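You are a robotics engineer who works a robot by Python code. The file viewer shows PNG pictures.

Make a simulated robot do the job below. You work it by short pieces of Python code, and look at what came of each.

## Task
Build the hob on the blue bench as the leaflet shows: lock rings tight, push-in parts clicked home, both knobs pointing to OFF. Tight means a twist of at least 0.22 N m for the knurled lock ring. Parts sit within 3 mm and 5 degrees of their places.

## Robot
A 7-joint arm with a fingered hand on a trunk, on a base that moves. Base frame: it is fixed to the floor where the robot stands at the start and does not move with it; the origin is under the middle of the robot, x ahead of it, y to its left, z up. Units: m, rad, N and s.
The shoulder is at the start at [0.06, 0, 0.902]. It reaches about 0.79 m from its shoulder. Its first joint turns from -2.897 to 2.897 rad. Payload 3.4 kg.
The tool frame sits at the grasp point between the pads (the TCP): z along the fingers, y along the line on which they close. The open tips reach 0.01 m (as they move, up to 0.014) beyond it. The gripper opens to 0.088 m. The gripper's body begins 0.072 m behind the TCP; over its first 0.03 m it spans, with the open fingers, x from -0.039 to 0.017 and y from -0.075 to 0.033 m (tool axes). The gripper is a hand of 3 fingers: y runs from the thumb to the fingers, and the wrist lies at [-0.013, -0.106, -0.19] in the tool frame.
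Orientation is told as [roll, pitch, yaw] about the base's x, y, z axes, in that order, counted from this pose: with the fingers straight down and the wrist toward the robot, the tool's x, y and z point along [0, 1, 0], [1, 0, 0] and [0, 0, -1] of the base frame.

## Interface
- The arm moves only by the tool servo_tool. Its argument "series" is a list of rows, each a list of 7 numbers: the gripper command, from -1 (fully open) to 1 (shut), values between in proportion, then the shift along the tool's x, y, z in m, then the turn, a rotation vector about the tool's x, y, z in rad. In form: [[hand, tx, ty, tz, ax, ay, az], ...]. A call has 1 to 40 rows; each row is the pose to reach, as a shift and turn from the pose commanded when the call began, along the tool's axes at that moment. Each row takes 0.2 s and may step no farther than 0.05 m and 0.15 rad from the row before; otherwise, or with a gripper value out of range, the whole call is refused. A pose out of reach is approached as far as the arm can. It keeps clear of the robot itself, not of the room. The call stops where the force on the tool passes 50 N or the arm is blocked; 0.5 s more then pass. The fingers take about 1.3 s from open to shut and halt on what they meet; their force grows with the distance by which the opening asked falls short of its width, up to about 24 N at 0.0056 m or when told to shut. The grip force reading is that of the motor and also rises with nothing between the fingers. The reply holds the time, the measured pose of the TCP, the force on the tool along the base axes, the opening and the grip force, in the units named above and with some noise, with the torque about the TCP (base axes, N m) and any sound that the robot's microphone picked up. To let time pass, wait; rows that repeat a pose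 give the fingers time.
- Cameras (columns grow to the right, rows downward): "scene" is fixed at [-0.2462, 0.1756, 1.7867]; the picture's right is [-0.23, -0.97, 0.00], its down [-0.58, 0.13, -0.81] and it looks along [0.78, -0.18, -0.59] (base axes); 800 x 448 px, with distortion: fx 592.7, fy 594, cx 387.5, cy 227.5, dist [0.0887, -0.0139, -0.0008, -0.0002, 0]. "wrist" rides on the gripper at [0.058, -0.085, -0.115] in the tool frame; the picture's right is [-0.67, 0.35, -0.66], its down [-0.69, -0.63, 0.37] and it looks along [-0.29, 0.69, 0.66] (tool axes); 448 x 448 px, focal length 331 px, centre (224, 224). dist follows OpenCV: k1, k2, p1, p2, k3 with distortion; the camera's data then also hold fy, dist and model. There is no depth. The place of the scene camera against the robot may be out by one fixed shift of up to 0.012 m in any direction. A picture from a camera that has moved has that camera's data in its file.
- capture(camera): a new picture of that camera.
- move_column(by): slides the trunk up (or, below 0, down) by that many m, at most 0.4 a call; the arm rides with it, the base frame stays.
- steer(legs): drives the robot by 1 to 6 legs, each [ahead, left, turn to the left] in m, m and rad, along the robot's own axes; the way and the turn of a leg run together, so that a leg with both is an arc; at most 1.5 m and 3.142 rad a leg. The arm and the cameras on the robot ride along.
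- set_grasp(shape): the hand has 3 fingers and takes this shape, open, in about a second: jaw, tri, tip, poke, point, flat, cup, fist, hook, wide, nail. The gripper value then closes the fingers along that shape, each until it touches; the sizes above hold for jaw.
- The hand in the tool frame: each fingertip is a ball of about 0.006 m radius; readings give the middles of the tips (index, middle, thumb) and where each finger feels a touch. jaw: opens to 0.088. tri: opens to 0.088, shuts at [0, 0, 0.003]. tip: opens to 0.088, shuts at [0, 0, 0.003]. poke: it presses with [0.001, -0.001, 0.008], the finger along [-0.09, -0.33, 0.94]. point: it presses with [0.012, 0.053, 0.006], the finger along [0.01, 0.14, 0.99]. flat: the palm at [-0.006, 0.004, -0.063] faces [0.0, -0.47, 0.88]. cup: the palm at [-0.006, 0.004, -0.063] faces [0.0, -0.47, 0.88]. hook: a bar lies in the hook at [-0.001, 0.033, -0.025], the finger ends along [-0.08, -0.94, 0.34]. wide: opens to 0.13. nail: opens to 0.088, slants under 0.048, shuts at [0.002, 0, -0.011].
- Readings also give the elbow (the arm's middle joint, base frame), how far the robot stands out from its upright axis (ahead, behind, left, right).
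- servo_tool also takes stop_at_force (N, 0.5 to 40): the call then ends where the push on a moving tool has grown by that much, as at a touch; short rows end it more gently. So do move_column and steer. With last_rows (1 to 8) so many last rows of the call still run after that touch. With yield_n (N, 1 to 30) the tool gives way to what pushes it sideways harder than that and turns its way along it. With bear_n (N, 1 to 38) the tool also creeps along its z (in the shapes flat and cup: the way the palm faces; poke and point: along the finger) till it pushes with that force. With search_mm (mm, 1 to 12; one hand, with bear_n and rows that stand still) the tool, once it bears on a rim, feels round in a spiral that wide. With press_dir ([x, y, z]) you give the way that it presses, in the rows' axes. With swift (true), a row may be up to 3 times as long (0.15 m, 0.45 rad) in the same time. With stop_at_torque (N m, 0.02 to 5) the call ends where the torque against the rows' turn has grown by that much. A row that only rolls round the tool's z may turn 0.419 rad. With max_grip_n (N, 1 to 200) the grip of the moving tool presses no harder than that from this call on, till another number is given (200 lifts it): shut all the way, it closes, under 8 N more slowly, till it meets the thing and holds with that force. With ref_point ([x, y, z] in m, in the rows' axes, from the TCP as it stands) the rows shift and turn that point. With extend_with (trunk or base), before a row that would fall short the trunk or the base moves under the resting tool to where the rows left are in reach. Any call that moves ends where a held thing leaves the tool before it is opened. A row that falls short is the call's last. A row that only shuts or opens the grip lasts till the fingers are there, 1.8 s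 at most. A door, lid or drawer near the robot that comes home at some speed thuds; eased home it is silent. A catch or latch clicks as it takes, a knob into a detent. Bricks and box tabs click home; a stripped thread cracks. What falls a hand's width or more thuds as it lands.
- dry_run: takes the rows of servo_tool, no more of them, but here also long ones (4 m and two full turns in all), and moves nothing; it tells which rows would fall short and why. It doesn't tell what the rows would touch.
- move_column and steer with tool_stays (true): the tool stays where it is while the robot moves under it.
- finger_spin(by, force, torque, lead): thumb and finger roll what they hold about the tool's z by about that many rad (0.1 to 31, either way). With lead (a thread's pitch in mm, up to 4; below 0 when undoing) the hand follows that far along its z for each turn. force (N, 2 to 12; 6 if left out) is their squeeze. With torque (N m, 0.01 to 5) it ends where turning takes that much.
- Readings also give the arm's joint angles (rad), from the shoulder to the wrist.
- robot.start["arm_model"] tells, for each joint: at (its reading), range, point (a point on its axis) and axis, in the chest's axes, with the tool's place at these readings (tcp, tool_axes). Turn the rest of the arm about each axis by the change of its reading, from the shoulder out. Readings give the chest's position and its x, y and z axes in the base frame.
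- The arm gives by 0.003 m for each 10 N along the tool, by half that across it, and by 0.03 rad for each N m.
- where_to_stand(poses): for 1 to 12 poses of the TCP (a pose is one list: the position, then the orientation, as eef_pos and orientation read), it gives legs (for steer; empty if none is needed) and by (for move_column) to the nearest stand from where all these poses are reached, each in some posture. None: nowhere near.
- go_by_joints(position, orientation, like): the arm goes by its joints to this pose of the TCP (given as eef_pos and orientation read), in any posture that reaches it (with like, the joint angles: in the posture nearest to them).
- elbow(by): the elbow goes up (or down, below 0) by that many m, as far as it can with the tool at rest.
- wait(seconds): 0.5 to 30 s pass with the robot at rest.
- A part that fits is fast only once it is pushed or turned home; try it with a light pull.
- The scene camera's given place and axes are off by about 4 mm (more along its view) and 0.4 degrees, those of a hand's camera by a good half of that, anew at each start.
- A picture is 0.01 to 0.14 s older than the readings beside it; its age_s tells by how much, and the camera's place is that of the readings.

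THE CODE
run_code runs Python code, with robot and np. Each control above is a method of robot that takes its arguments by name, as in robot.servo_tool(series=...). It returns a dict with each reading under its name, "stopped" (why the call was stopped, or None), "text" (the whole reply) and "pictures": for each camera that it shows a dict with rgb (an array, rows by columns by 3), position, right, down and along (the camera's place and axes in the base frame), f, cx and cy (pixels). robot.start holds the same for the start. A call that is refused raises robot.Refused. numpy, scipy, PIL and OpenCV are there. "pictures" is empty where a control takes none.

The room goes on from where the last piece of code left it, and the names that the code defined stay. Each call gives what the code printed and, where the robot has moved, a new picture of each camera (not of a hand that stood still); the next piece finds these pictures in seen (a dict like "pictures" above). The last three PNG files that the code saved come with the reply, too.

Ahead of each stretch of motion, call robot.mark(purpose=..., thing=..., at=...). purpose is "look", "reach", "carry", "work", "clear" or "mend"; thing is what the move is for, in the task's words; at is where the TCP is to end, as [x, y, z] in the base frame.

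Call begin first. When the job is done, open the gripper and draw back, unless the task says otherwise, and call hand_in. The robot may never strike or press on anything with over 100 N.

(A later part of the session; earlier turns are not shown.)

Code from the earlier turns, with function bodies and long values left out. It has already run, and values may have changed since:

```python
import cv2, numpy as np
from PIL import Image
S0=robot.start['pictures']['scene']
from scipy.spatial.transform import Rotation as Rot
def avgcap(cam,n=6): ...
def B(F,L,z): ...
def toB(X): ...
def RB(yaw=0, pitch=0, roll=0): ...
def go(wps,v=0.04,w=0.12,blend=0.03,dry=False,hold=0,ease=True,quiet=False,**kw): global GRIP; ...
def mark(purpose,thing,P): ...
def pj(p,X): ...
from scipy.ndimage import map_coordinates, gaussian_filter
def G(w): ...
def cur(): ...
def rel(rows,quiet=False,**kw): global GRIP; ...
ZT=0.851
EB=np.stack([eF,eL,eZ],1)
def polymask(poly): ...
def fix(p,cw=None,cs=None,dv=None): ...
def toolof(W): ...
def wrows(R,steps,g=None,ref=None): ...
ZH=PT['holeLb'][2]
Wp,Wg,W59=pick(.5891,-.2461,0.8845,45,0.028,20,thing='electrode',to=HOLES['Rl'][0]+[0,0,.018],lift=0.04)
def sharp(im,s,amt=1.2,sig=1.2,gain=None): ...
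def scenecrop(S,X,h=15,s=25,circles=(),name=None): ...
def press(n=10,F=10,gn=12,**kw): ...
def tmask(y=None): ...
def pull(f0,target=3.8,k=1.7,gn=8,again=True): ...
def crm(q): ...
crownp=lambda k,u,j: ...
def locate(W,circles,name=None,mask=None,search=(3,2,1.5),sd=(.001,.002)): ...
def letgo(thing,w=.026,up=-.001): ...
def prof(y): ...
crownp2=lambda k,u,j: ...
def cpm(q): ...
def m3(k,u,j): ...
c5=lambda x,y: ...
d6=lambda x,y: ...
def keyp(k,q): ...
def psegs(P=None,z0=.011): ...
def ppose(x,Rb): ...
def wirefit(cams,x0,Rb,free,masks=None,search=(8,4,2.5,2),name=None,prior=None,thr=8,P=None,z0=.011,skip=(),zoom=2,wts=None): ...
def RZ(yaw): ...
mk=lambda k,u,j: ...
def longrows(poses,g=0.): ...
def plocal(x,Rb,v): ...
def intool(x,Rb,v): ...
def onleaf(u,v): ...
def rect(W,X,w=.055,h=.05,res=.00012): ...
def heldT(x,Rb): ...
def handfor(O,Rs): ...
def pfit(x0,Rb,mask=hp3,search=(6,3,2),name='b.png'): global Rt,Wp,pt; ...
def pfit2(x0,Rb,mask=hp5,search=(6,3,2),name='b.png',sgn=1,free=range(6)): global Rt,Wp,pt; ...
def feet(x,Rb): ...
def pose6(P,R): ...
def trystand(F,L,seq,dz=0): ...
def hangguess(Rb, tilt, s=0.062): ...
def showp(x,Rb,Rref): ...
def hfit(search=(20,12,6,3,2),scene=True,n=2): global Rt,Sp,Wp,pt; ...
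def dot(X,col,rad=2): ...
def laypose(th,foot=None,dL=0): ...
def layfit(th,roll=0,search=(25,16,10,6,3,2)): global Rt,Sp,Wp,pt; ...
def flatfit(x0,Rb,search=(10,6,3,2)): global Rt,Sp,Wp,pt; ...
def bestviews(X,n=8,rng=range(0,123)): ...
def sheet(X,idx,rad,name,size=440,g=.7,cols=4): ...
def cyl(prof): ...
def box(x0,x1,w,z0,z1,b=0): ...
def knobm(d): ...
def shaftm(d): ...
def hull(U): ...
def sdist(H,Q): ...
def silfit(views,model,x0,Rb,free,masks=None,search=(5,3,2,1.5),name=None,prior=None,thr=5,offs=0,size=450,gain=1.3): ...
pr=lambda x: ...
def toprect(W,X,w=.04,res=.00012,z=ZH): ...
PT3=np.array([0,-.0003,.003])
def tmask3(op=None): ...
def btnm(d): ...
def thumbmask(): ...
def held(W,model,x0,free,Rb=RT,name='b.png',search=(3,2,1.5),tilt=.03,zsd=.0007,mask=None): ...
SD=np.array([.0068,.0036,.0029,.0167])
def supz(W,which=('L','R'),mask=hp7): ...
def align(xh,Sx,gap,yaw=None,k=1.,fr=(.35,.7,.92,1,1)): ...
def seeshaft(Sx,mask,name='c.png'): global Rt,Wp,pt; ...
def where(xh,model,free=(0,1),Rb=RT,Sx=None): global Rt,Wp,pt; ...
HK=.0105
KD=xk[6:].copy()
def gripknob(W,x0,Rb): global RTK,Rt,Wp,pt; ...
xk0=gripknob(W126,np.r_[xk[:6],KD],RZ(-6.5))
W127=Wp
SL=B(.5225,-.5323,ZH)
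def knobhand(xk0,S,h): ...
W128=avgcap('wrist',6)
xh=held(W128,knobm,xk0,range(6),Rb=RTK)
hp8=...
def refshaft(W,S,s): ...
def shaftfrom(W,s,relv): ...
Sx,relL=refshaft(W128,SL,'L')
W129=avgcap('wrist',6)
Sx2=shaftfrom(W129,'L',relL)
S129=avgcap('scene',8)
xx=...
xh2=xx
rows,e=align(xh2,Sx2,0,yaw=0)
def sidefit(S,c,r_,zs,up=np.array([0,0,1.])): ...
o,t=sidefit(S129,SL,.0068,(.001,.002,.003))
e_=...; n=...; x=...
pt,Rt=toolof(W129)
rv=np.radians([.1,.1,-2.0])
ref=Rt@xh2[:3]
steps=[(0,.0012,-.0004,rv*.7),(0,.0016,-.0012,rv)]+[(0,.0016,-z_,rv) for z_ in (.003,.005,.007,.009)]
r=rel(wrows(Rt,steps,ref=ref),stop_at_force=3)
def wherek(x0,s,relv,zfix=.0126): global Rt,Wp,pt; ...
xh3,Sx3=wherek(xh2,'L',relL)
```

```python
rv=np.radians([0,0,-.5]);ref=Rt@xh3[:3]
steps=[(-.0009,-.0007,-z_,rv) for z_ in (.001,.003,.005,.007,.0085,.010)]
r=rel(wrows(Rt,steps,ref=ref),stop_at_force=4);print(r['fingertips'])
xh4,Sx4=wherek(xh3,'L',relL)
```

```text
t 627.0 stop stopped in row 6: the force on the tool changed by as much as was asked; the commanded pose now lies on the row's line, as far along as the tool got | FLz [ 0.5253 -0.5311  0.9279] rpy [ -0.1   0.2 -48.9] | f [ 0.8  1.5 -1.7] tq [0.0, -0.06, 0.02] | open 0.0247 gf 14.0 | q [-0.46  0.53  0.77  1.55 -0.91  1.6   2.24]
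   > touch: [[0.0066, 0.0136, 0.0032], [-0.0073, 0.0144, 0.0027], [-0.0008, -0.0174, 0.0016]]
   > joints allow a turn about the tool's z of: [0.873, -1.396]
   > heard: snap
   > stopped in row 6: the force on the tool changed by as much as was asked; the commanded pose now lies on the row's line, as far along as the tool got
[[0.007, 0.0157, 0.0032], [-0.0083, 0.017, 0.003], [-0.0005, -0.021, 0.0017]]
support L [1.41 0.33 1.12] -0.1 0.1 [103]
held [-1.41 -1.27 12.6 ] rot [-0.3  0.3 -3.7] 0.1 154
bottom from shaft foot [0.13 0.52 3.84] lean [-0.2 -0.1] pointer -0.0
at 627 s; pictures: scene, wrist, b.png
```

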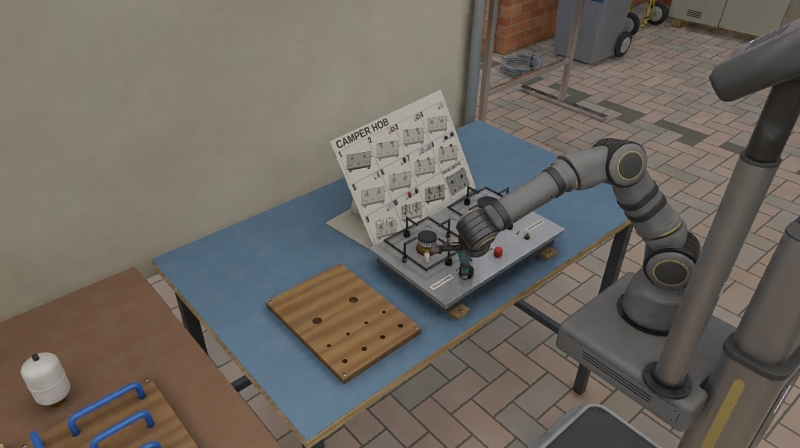

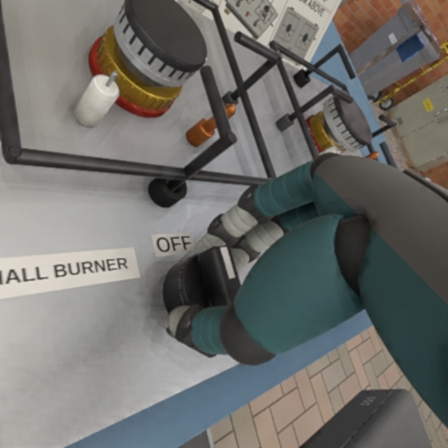

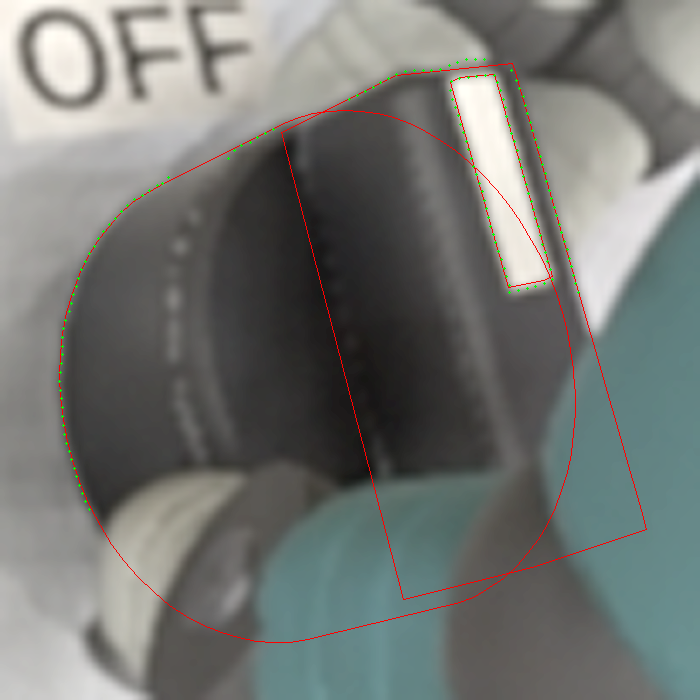

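```python
r=press(5,8,14);f0=r['force'][2]
r=pull(f0,target=4.2,k=1.9,gn=14);print(r['fingertips'])
xh5,Sx5=wherek(xh4,'L',relL,zfix=.013)
```

```text
t 628.5 stop None | FLz [ 0.5262 -0.5321  0.9257] rpy [  0.1   0.1 -48.9] | f [1.3 2.6 8. ] tq [-0.02, -0.01, 0.06] | open 0.0253 gf 14.2 | q [-0.47  0.53  0.77  1.55 -0.91  1.6   2.24]
   > mean force: [-0.7, 2.11, 7.04]
   > touch: [[0.0056, 0.0123, 0.0022], [-0.0069, 0.0145, 0.0032], [-0.0007, -0.0172, 0.0016]]
   > joints allow a turn about the tool's z of: [1.047, -1.396]
t 629.5 stop None | FLz [ 0.5261 -0.5332  0.9277] rpy [ -0.3   0.3 -48.9] | f [ 0.6  2.7 -6. ] tq [-0.02, -0.05, 0.04] | open 0.0247 gf 14.4 | q [-0.47  0.53  0.76  1.55 -0.91  1.6   2.23]
   > mean force: [-0.78, 1.96, -5.24]
   > touch: [[0.0058, 0.0131, 0.0018], [-0.0075, 0.0143, 0.0028], [-0.0013, -0.0181, 0.0014]]
   > joints allow a turn about the tool's z of: [0.873, -1.396]
[[0.0072, 0.0151, 0.0027], [-0.0083, 0.017, 0.003], [-0.0005, -0.021, 0.0017]]
support L [ 0.59 -0.97  0.54] -0.05 0.1 [101]
held [-1.37 -1.51 13.  ] rot [-0.1  0.4 -3.6] 0.1 158
bottom from shaft foot [0.11 0.5  3.81] lean [-0.1 -0.2] pointer -0.1
at 630 s; pictures: scene, wrist, b.png
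```

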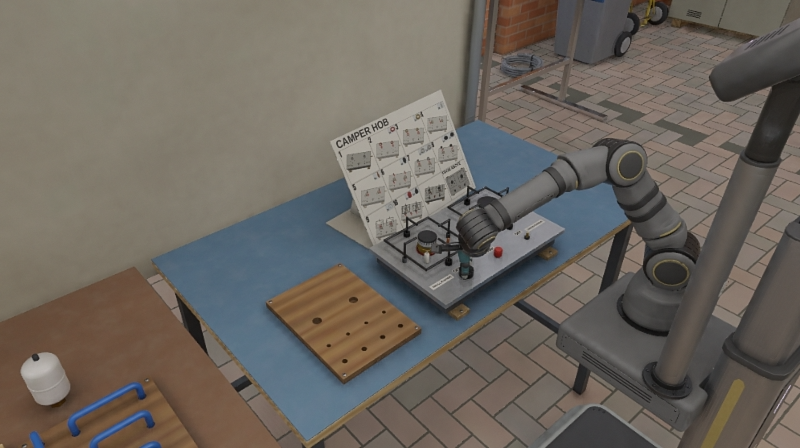

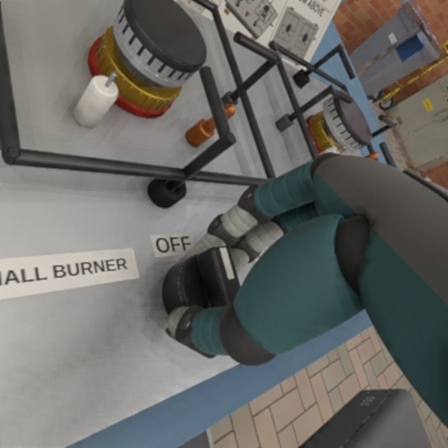

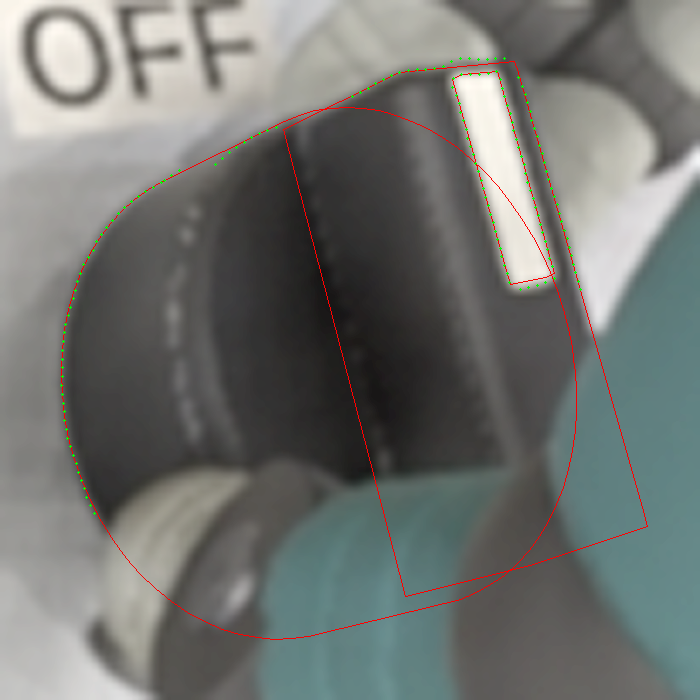

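```python
p,R=cur();mark('clear','knob',p+[0,0,.06])
r=rel([[1,0,0,.0015,0,0,0],[G(.048),0,0,.0015,0,0,0]],quiet=True);print(r['opening'],r['force'],r.get('heard'))
Rg=RB(-112);Pg=B(.6401,-1.1808,ZT+HK)-Rg@PT3
mark('reach','knob',Pg);p,R=cur()
r=go([(p+[0,0,.08],R),(B(.55,-.88,1.01),RB(-80),G(.054)),(Pg+B(-.01,.03,.10),Rg),(Pg+[0,0,.045],Rg),(Pg+[0,0,.003],Rg)],v=.038,blend=.03,hold=1,max_grip_n=200)
W130=avgcap('wrist',6);pt,Rt=toolof(W130);print(r['fingertips'])
xk,e,n=silfit([W130],knobm,np.r_[B(.6401,-1.1808,ZT),0,0,0,KD],RZ(-67),[0,1,5],masks=[tmask()],name='b.png',search=(9,6,3,2,1.5),size=700)
print(toB(xk[:3]),np.degrees(xk[5]),e,n)
```

```text
0.047 [-0.1, -0.7, 0.4] None
t 637.1 stop None | FLz [ 0.6358 -1.182   0.8672] rpy [  -0.3   -0.2 -112.3] | f [-0.2 -0.2  0.6] tq [-0.01, -0.02, -0.02] | open 0.0531 gf 0.2 | q [ 0.5   0.75  0.    1.23 -0.7   1.18  1.74]
   > joints allow a turn about the tool's z of: [0.524, -2.793]
[[0.0087, 0.0328, 0.0035], [-0.0088, 0.0327, 0.0032], [-0.0007, -0.0328, 0.0026]]
[ 0.6417 -1.181   0.851 ] 2.483141677938403 0.2 217
at 637 s; pictures: scene, wrist, b.png
```

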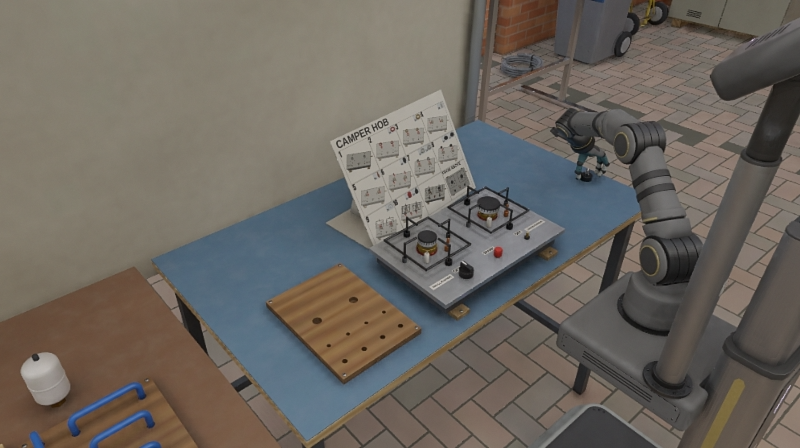

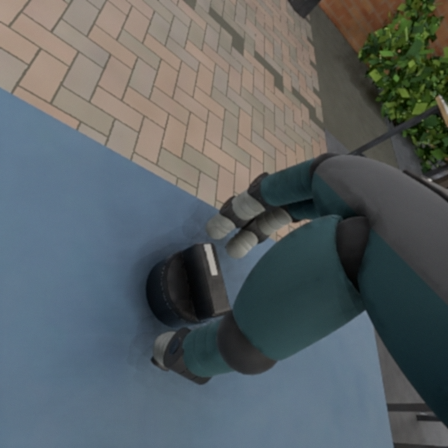

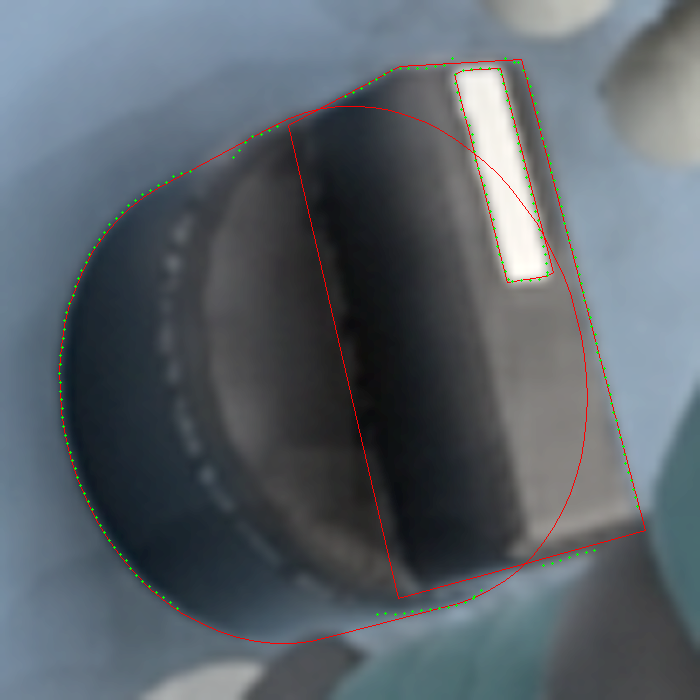

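```python
def pinch(c,w,gn=8):
    c=np.array(c,float);r=rel([[G(w+.006),*(c*.6),0,0,0],[G(w+.002),*c,0,0,0]]+[[1,*c,0,0,0]]*3,max_grip_n=gn);print(r['fingertips']);return r
xk0=gripknob(W130,np.r_[xk[:6],KD],RZ(-67));W131=Wp
```

```text
[ 0.6417 -1.181   0.851 ] 2.47327425182142 0.2 217 [ 4.6723 -3.7221  2.3047]
t 639.3 stop None | FLz [ 0.6428 -1.1803  0.8661] rpy [  -0.3   -0.2 -112.3] | f [ 0.9 -0.2 -1.2] tq [0.0, -0.01, -0.02] | open 0.0254 gf 13.9 | q [ 0.49  0.77  0.    1.21 -0.7   1.2   1.74]
   > mean force: [0.32, 0.34, -0.04]
   > touch: [[0.0056, 0.0156, 0.0027], [-0.0064, 0.0166, 0.0019], [-0.0012, -0.0156, 0.0011]]
   > joints allow a turn about the tool's z of: [0.524, -2.793]
[[0.0075, 0.0175, 0.004], [-0.0076, 0.018, 0.003], [0.0002, -0.0196, 0.0015]]
[[0.0056, 0.0156, 0.0027], [-0.0064, 0.0166, 0.0019], [-0.0012, -0.0156, 0.0011]]
[ 0.6398 -1.1818  0.851 ] 2.673696012948202 0.34 138
in tool [-1.5885  1.8637 14.9664]
at 639 s; pictures: scene, wrist, b.png
```

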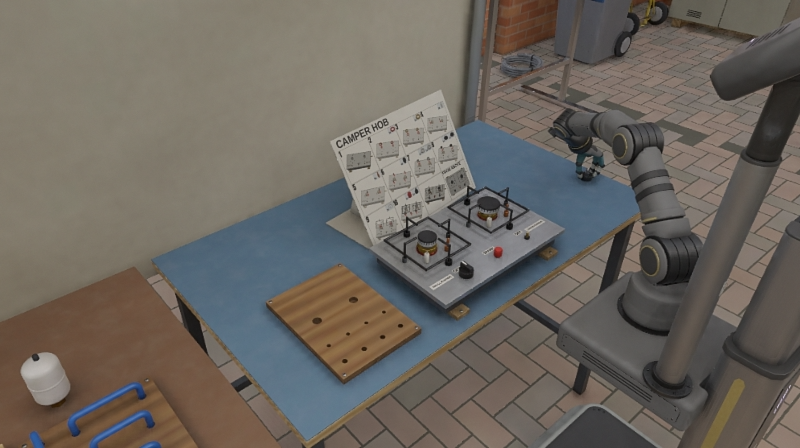

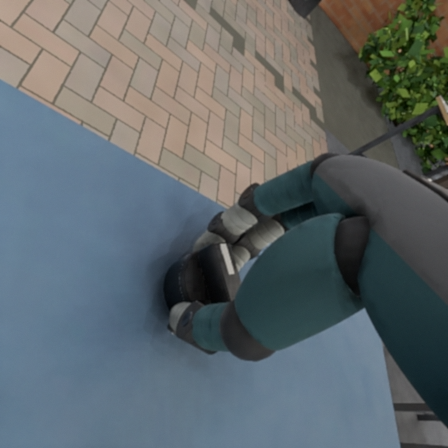

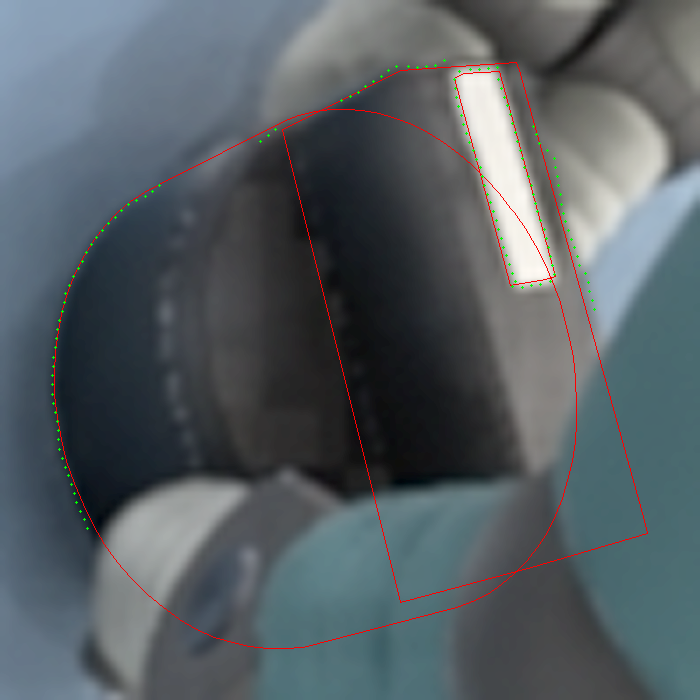

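```python
xk0=held(W131,knobm,np.r_[-.0005,.0003,.0127,0,0,0,KD],range(6),Rb=RTK,zsd=.002,name=None)
SR=B(.5225,-.7485,ZH);Ph,Rp=knobhand(xk0,SR,.0167+.022)
Rp=RZ(0)@(Rot.from_rotvec([0,0,xk0[5]]).as_matrix()@RTK).T
Rp=RB(np.degrees(np.arctan2(toB(Rp[:,1])[1],toB(Rp[:,1])[0])));Ph=SR+[0,0,.0387]-Rp@xk0[:3]
mark('carry','knob',Ph-[0,0,.035]);p,R=cur()
r=go([(p+[0,0,.06],R),(B(.58,-1.02,.995),RB(-90)),(B(.522,-.78,.998),Rp),(Ph+[0,0,.02],Rp),(Ph,Rp)],v=.035,blend=.03,hold=1);print(r['fingertips'],r.get('touch'))
W132=avgcap('wrist',6);pt,Rt=toolof(W132)
xh=held(W132,knobm,xk0,range(6),Rb=RTK)
Sx,relR=refshaft(W132,SR,'R');rows,e=align(xh,Sx,.002,yaw=0)
Image.fromarray(sharp(W132['rgb'],2)).save('a.png')
```

```text
held [-0.94  0.04 12.5 ] rot [ 0.  -0.7 -2.6] 0.11 140
t 644.1 stop None | FLz [ 0.5243 -0.7482  0.9579] rpy [  0.2  -0.2 -50.3] | f [-0.9  0.6  0.3] tq [0.0, 0.0, 0.0] | open 0.0247 gf 14.3 | q [ 0.01 -0.26  0.58  2.22 -0.56  1.12  1.68]
   > touch: [[0.0064, 0.0135, 0.0031], [-0.0066, 0.0161, 0.0023], [-0.0015, -0.0164, 0.0013]]
   > joints allow a turn about the tool's z of: [1.571, -4.712]
[[0.0078, 0.0169, 0.0035], [-0.0076, 0.018, 0.003], [0.0002, -0.0196, 0.0015]] [[0.0064, 0.0135, 0.0031], [-0.0066, 0.0161, 0.0023], [-0.0015, -0.0164, 0.0013]]
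held [-1.13  0.33 12.99] rot [ 0.1 -1.1 -1.5] 0.09 158
support R [0.94 0.66 1.23] 0.23 0.11 [122]
shaft [ 0.524  -0.7482  0.9106] 0.18 63
bottom from shaft top [-0.84 -0.74 17.9 ] turn [ 0.4 -0.4  0.9]
at 644 s; pictures: scene, wrist, b.png, c.png, a.png
```

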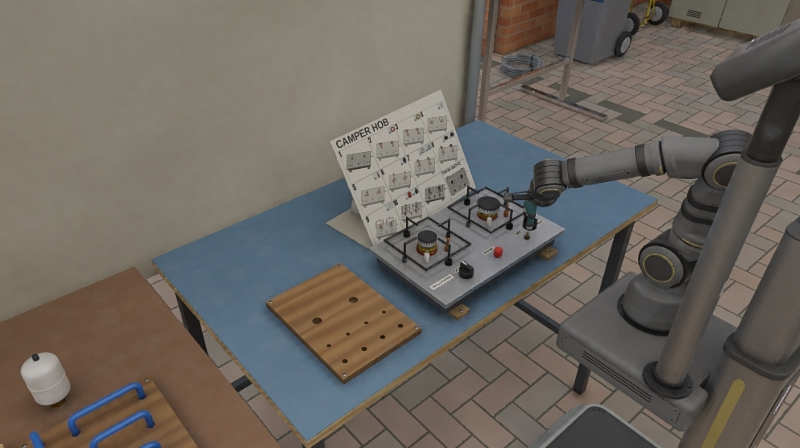

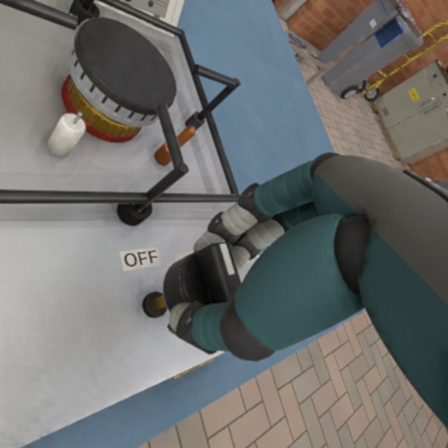

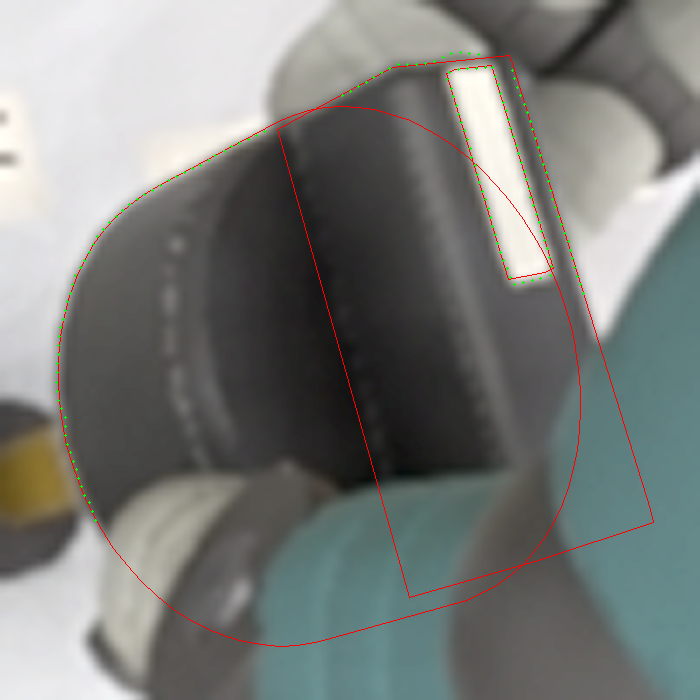

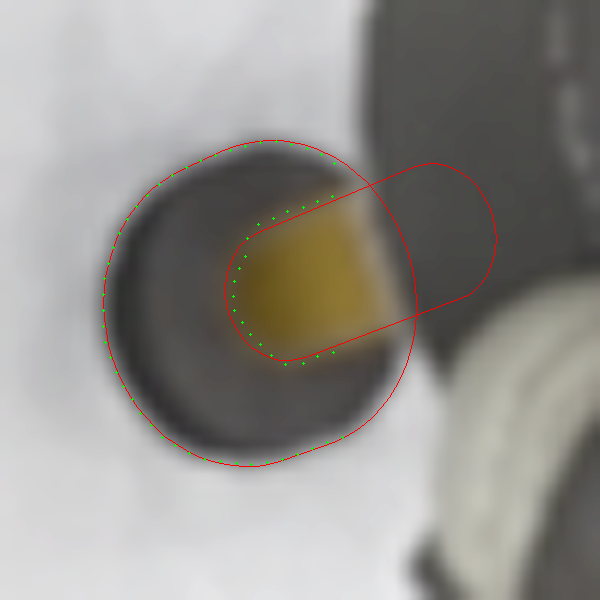

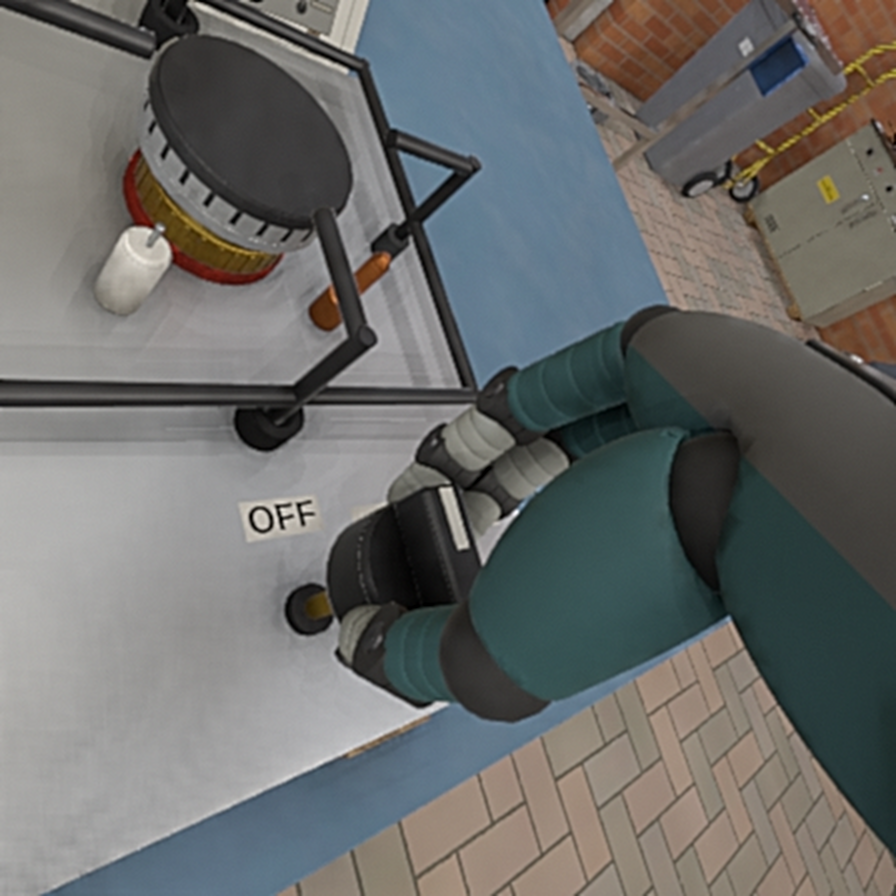

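```python
xh=held(W132,knobm,np.r_[xh[:2],.0127,xh[3:]],(0,1,3,4,5),Rb=RTK,tilt=.02,name=None)
rows,e=align(xh,Sx,.0025,yaw=0);r=rel(rows)
xh2,Sx2=wherek(xh,'R',relR,zfix=.0127);W133=Wp
S133=avgcap('scene',8)
o,t=sidefit(S133,SR,.0164,(.021,.024,.027,.030));print('knob',o.round(2).tolist(),t)
o,t=sidefit(S133,SR,.0068,(.001,.002,.003));print('collar',o.round(2).tolist())
print('wrist says',toB(pt+Rt@xh2[:3]-Sx2)@t*1000)
```

```text
held [-1.05  0.19 12.7 ] rot [-0.1 -1.2 -1.7] 0.1 158
bottom from shaft top [-0.87 -0.58 18.19] turn [ 0.6 -0.3  0.8]
t 645.3 stop None | FLz [ 0.5228 -0.7457  0.9424] rpy [  0.7  -0.3 -49.9] | f [-0.2  0.  -0.3] tq [0.01, 0.02, 0.01] | open 0.0247 gf 13.7 | q [ 0.01 -0.25  0.6   2.26 -0.58  1.07  1.73]
   > touch: [[0.0055, 0.014, 0.0025], [-0.0064, 0.0159, 0.0023], [-0.0011, -0.0158, 0.0006]]
   > joints allow a turn about the tool's z of: [1.571, -4.887]
support R [-0.56  0.83  0.12] 0.25 0.1 [111]
held [-1.07  0.34 12.7 ] rot [-0.4 -1.2 -1.9] 0.11 157
bottom from shaft foot [-0.58  0.94 18.83] lean [-0.3  0.4] pointer -0.1
knob [[-0.55, 16.45], [-0.15, 16.55], [0.4, 16.5], [0.25, 16.45]] [-0.8387 -0.5447  0.    ]
collar [[-0.6, 6.8], [-0.65, 6.85], [-0.65, 6.85]]
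wrist says -0.022608141557004243
at 645 s; pictures: scene, wrist, b.png
```

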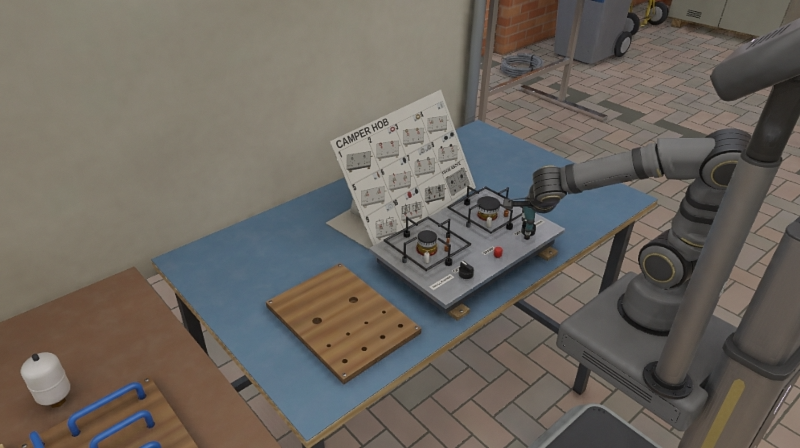

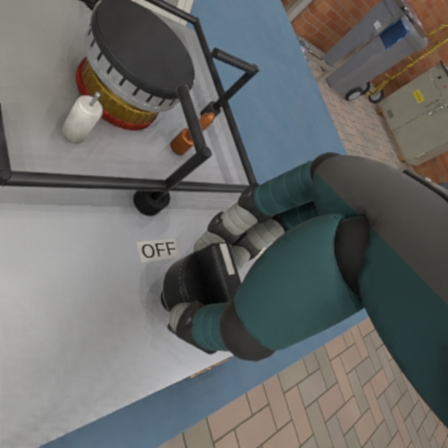

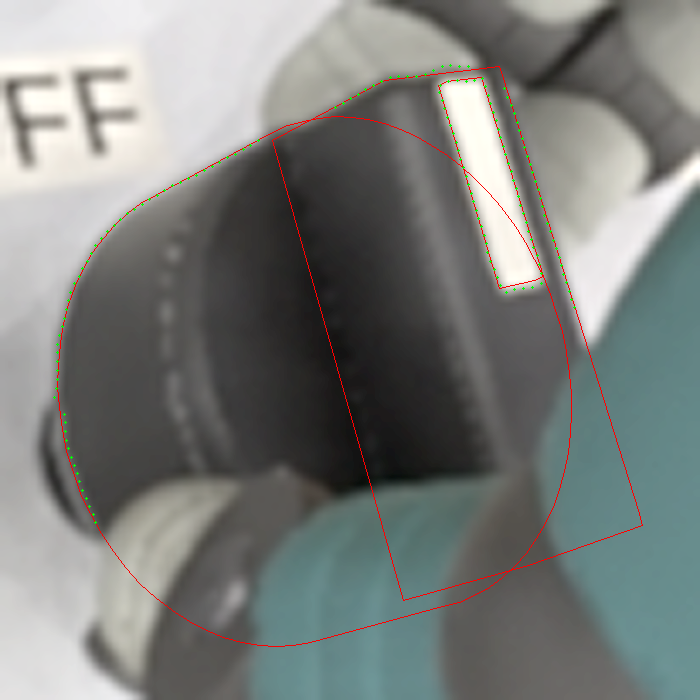

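```python
mark('work','knob',cur()[0]-[0,0,.015])
steps=[(.0008,-.0005,-z_) for z_ in (.0008,.002,.004,.0065,.009,.0115,.0135,.015,.0165,.018)]
r=rel(wrows(Rt,steps),stop_at_force=4);print(r['fingertips'])
xh4,Sx4=wherek(xh2,'R',relR,zfix=.0127)
```

```text
t 647.6 stop None | FLz [ 0.5246 -0.7469  0.9274] rpy [  0.7  -0.3 -49.8] | f [-1.1  0.8  3.3] tq [0.0, 0.03, 0.01] | open 0.0248 gf 14.2 | q [ 0.02 -0.21  0.61  2.28 -0.62  1.03  1.78]
   > touch: [[0.0066, 0.0146, 0.0028], [-0.0075, 0.0152, 0.0024], [0.0003, -0.0158, 0.0027]]
   > joints allow a turn about the tool's z of: [1.571, -4.887]
   > heard: snap
[[0.0065, 0.017, 0.0029], [-0.0076, 0.018, 0.003], [0.0008, -0.019, 0.0018]]
support R [ 1.92  0.97 -1.04] 0.3 0.11 [103]
held [-1.18 -0.29 12.7 ] rot [ 0.5 -0.8 -0.5] 0.1 160
bottom from shaft foot [-0.07  0.91  4.24] lean [-0.  -0.6] pointer -1.4
at 648 s; pictures: scene, wrist, b.png
```

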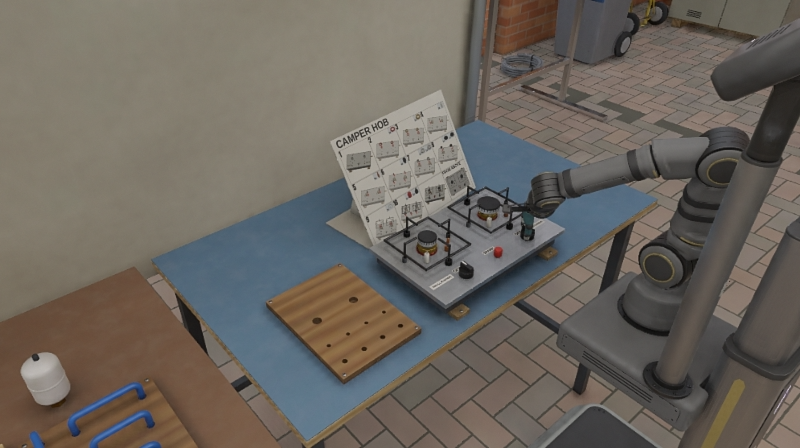

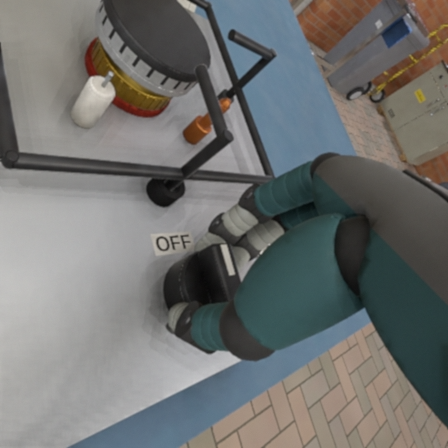

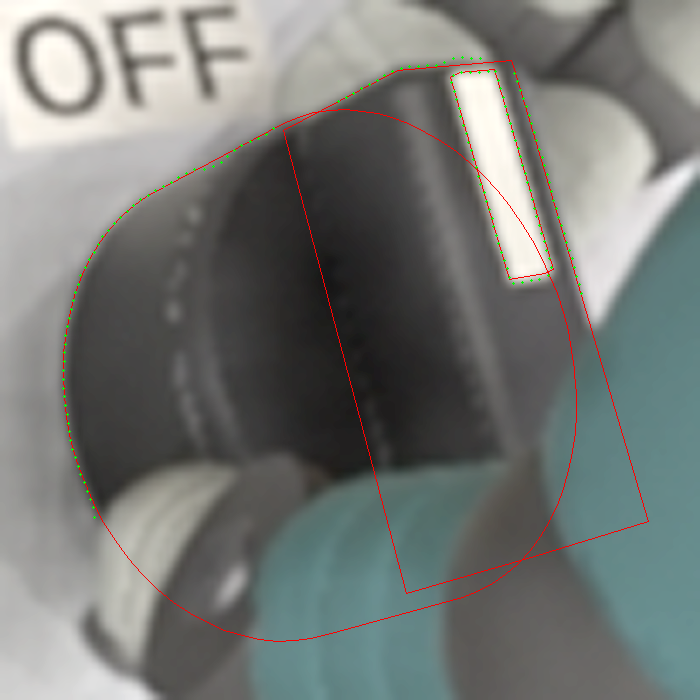

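```python
r=press(4,8,14);f0=r['force'][2]
r=pull(f0,target=4.0,k=2.0,gn=14);print(r['fingertips'])
xh5,Sx5=wherek(xh4,'R',relR,zfix=.013)
```

```text
t 648.6 stop None | FLz [ 0.5246 -0.7469  0.9269] rpy [  0.7  -0.3 -49.8] | f [-0.5 -0.5  7.7] tq [0.02, 0.02, 0.0] | open 0.025 gf 14.7 | q [ 0.02 -0.21  0.61  2.28 -0.62  1.03  1.79]
   > mean force: [-0.52, -0.66, 6.62]
   > touch: [[0.0051, 0.0133, 0.0038], [-0.0069, 0.0152, 0.0016], [-0.0005, -0.0165, 0.0018]]
   > joints allow a turn about the tool's z of: [1.571, -4.887]
t 649.7 stop None | FLz [ 0.525  -0.7474  0.929 ] rpy [  0.7  -0.1 -49.8] | f [ 1.9  1.9 -4.3] tq [-0.01, 0.03, 0.0] | open 0.0247 gf 14.5 | q [ 0.02 -0.22  0.61  2.28 -0.61  1.03  1.78]
   > mean force: [0.28, 2.26, -4.99]
   > touch: [[0.0054, 0.0136, 0.0018], [-0.0065, 0.0155, 0.002], [-0.0002, -0.0162, 0.0008]]
   > joints allow a turn about the tool's z of: [1.571, -4.887]
[[0.0065, 0.017, 0.0029], [-0.0077, 0.0195, 0.0021], [0.0009, -0.0202, 0.0014]]
support R [1.17 0.1  0.3 ] 0.35 0.1 [102]
held [-0.92 -0.4  13.  ] rot [ 0.2 -0.8 -0.6] 0.1 163
bottom from shaft foot [-0.02  0.82  4.17] lean [-0.1 -0.3] pointer -1.3
at 650 s; pictures: scene, wrist, b.png
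```

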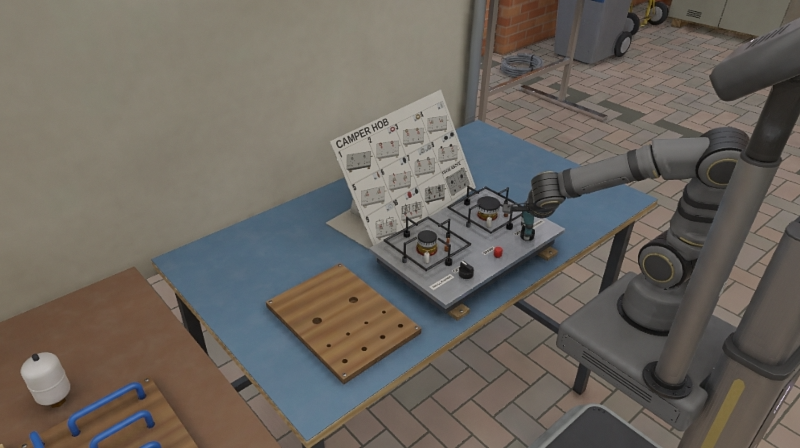

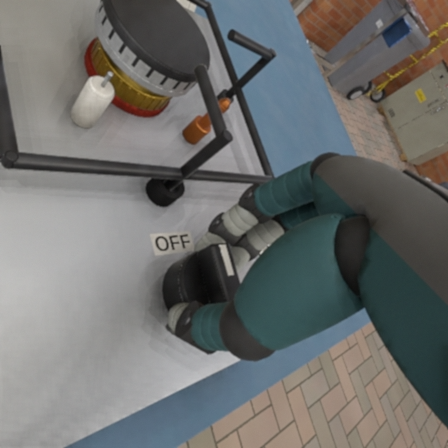

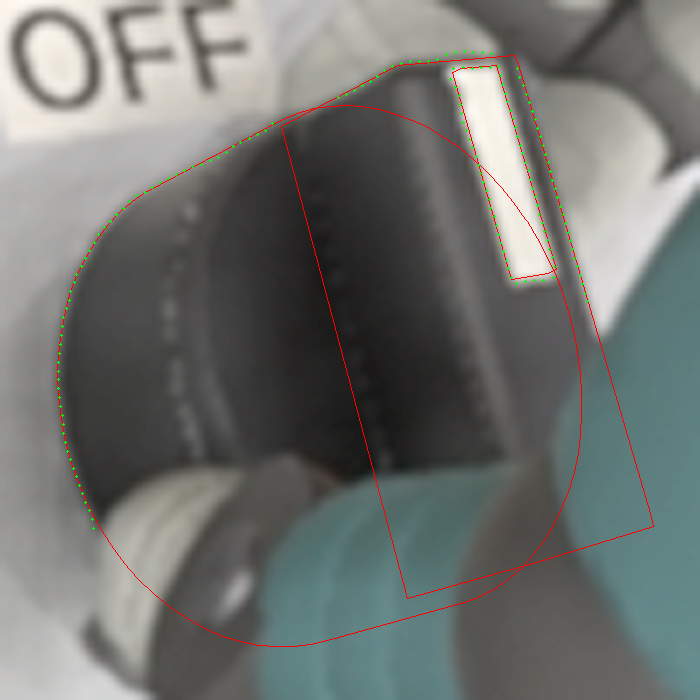

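```python
p,R=cur();Pe=B(.47,-.76,1.08);mark('clear','knob',Pe)
r=rel([[1,0,0,.0015,0,0,0],[G(.048),0,0,.0015,0,0,0]],quiet=True);print(r['opening'],r['force'],r.get('heard'))
p,R=cur()
r=go([(p+[0,0,.07],R),(Pe,RB(0,-10),-1)],v=.03,blend=.03,hold=1,max_grip_n=200)
W140=avgcap('wrist',8);S140=avgcap('scene',12)
Image.fromarray(sharp(W140['rgb'],2)).save('a.png')
Image.fromarray(sharp(S140['rgb'][170:320,365:575],7,gain=(0,210))).save('b.png')
d=np.abs(S140['rgb'].astype(float)-S0['rgb']).mean(2)
Image.fromarray(np.vstack([S0['rgb'],S140['rgb']])).resize((1200,1344)).save('c.png')
```

```text
0.0463 [0.3, -0.3, 0.3] None
t 655.2 stop None | FLz [ 0.4705 -0.7585  1.0819] rpy [ 0.1 -9.9 -0.2] | f [0.6 0.5 0.2] tq [0.03, -0.03, 0.01] | open 0.0869 gf 0.0 | q [-0.87 -0.89 -0.14  2.32 -0.7   1.13  0.87]
   > joints allow a turn about the tool's z of: [0.175, -2.793]
at 655 s; pictures: scene, wrist, a.png, b.png, c.png
```

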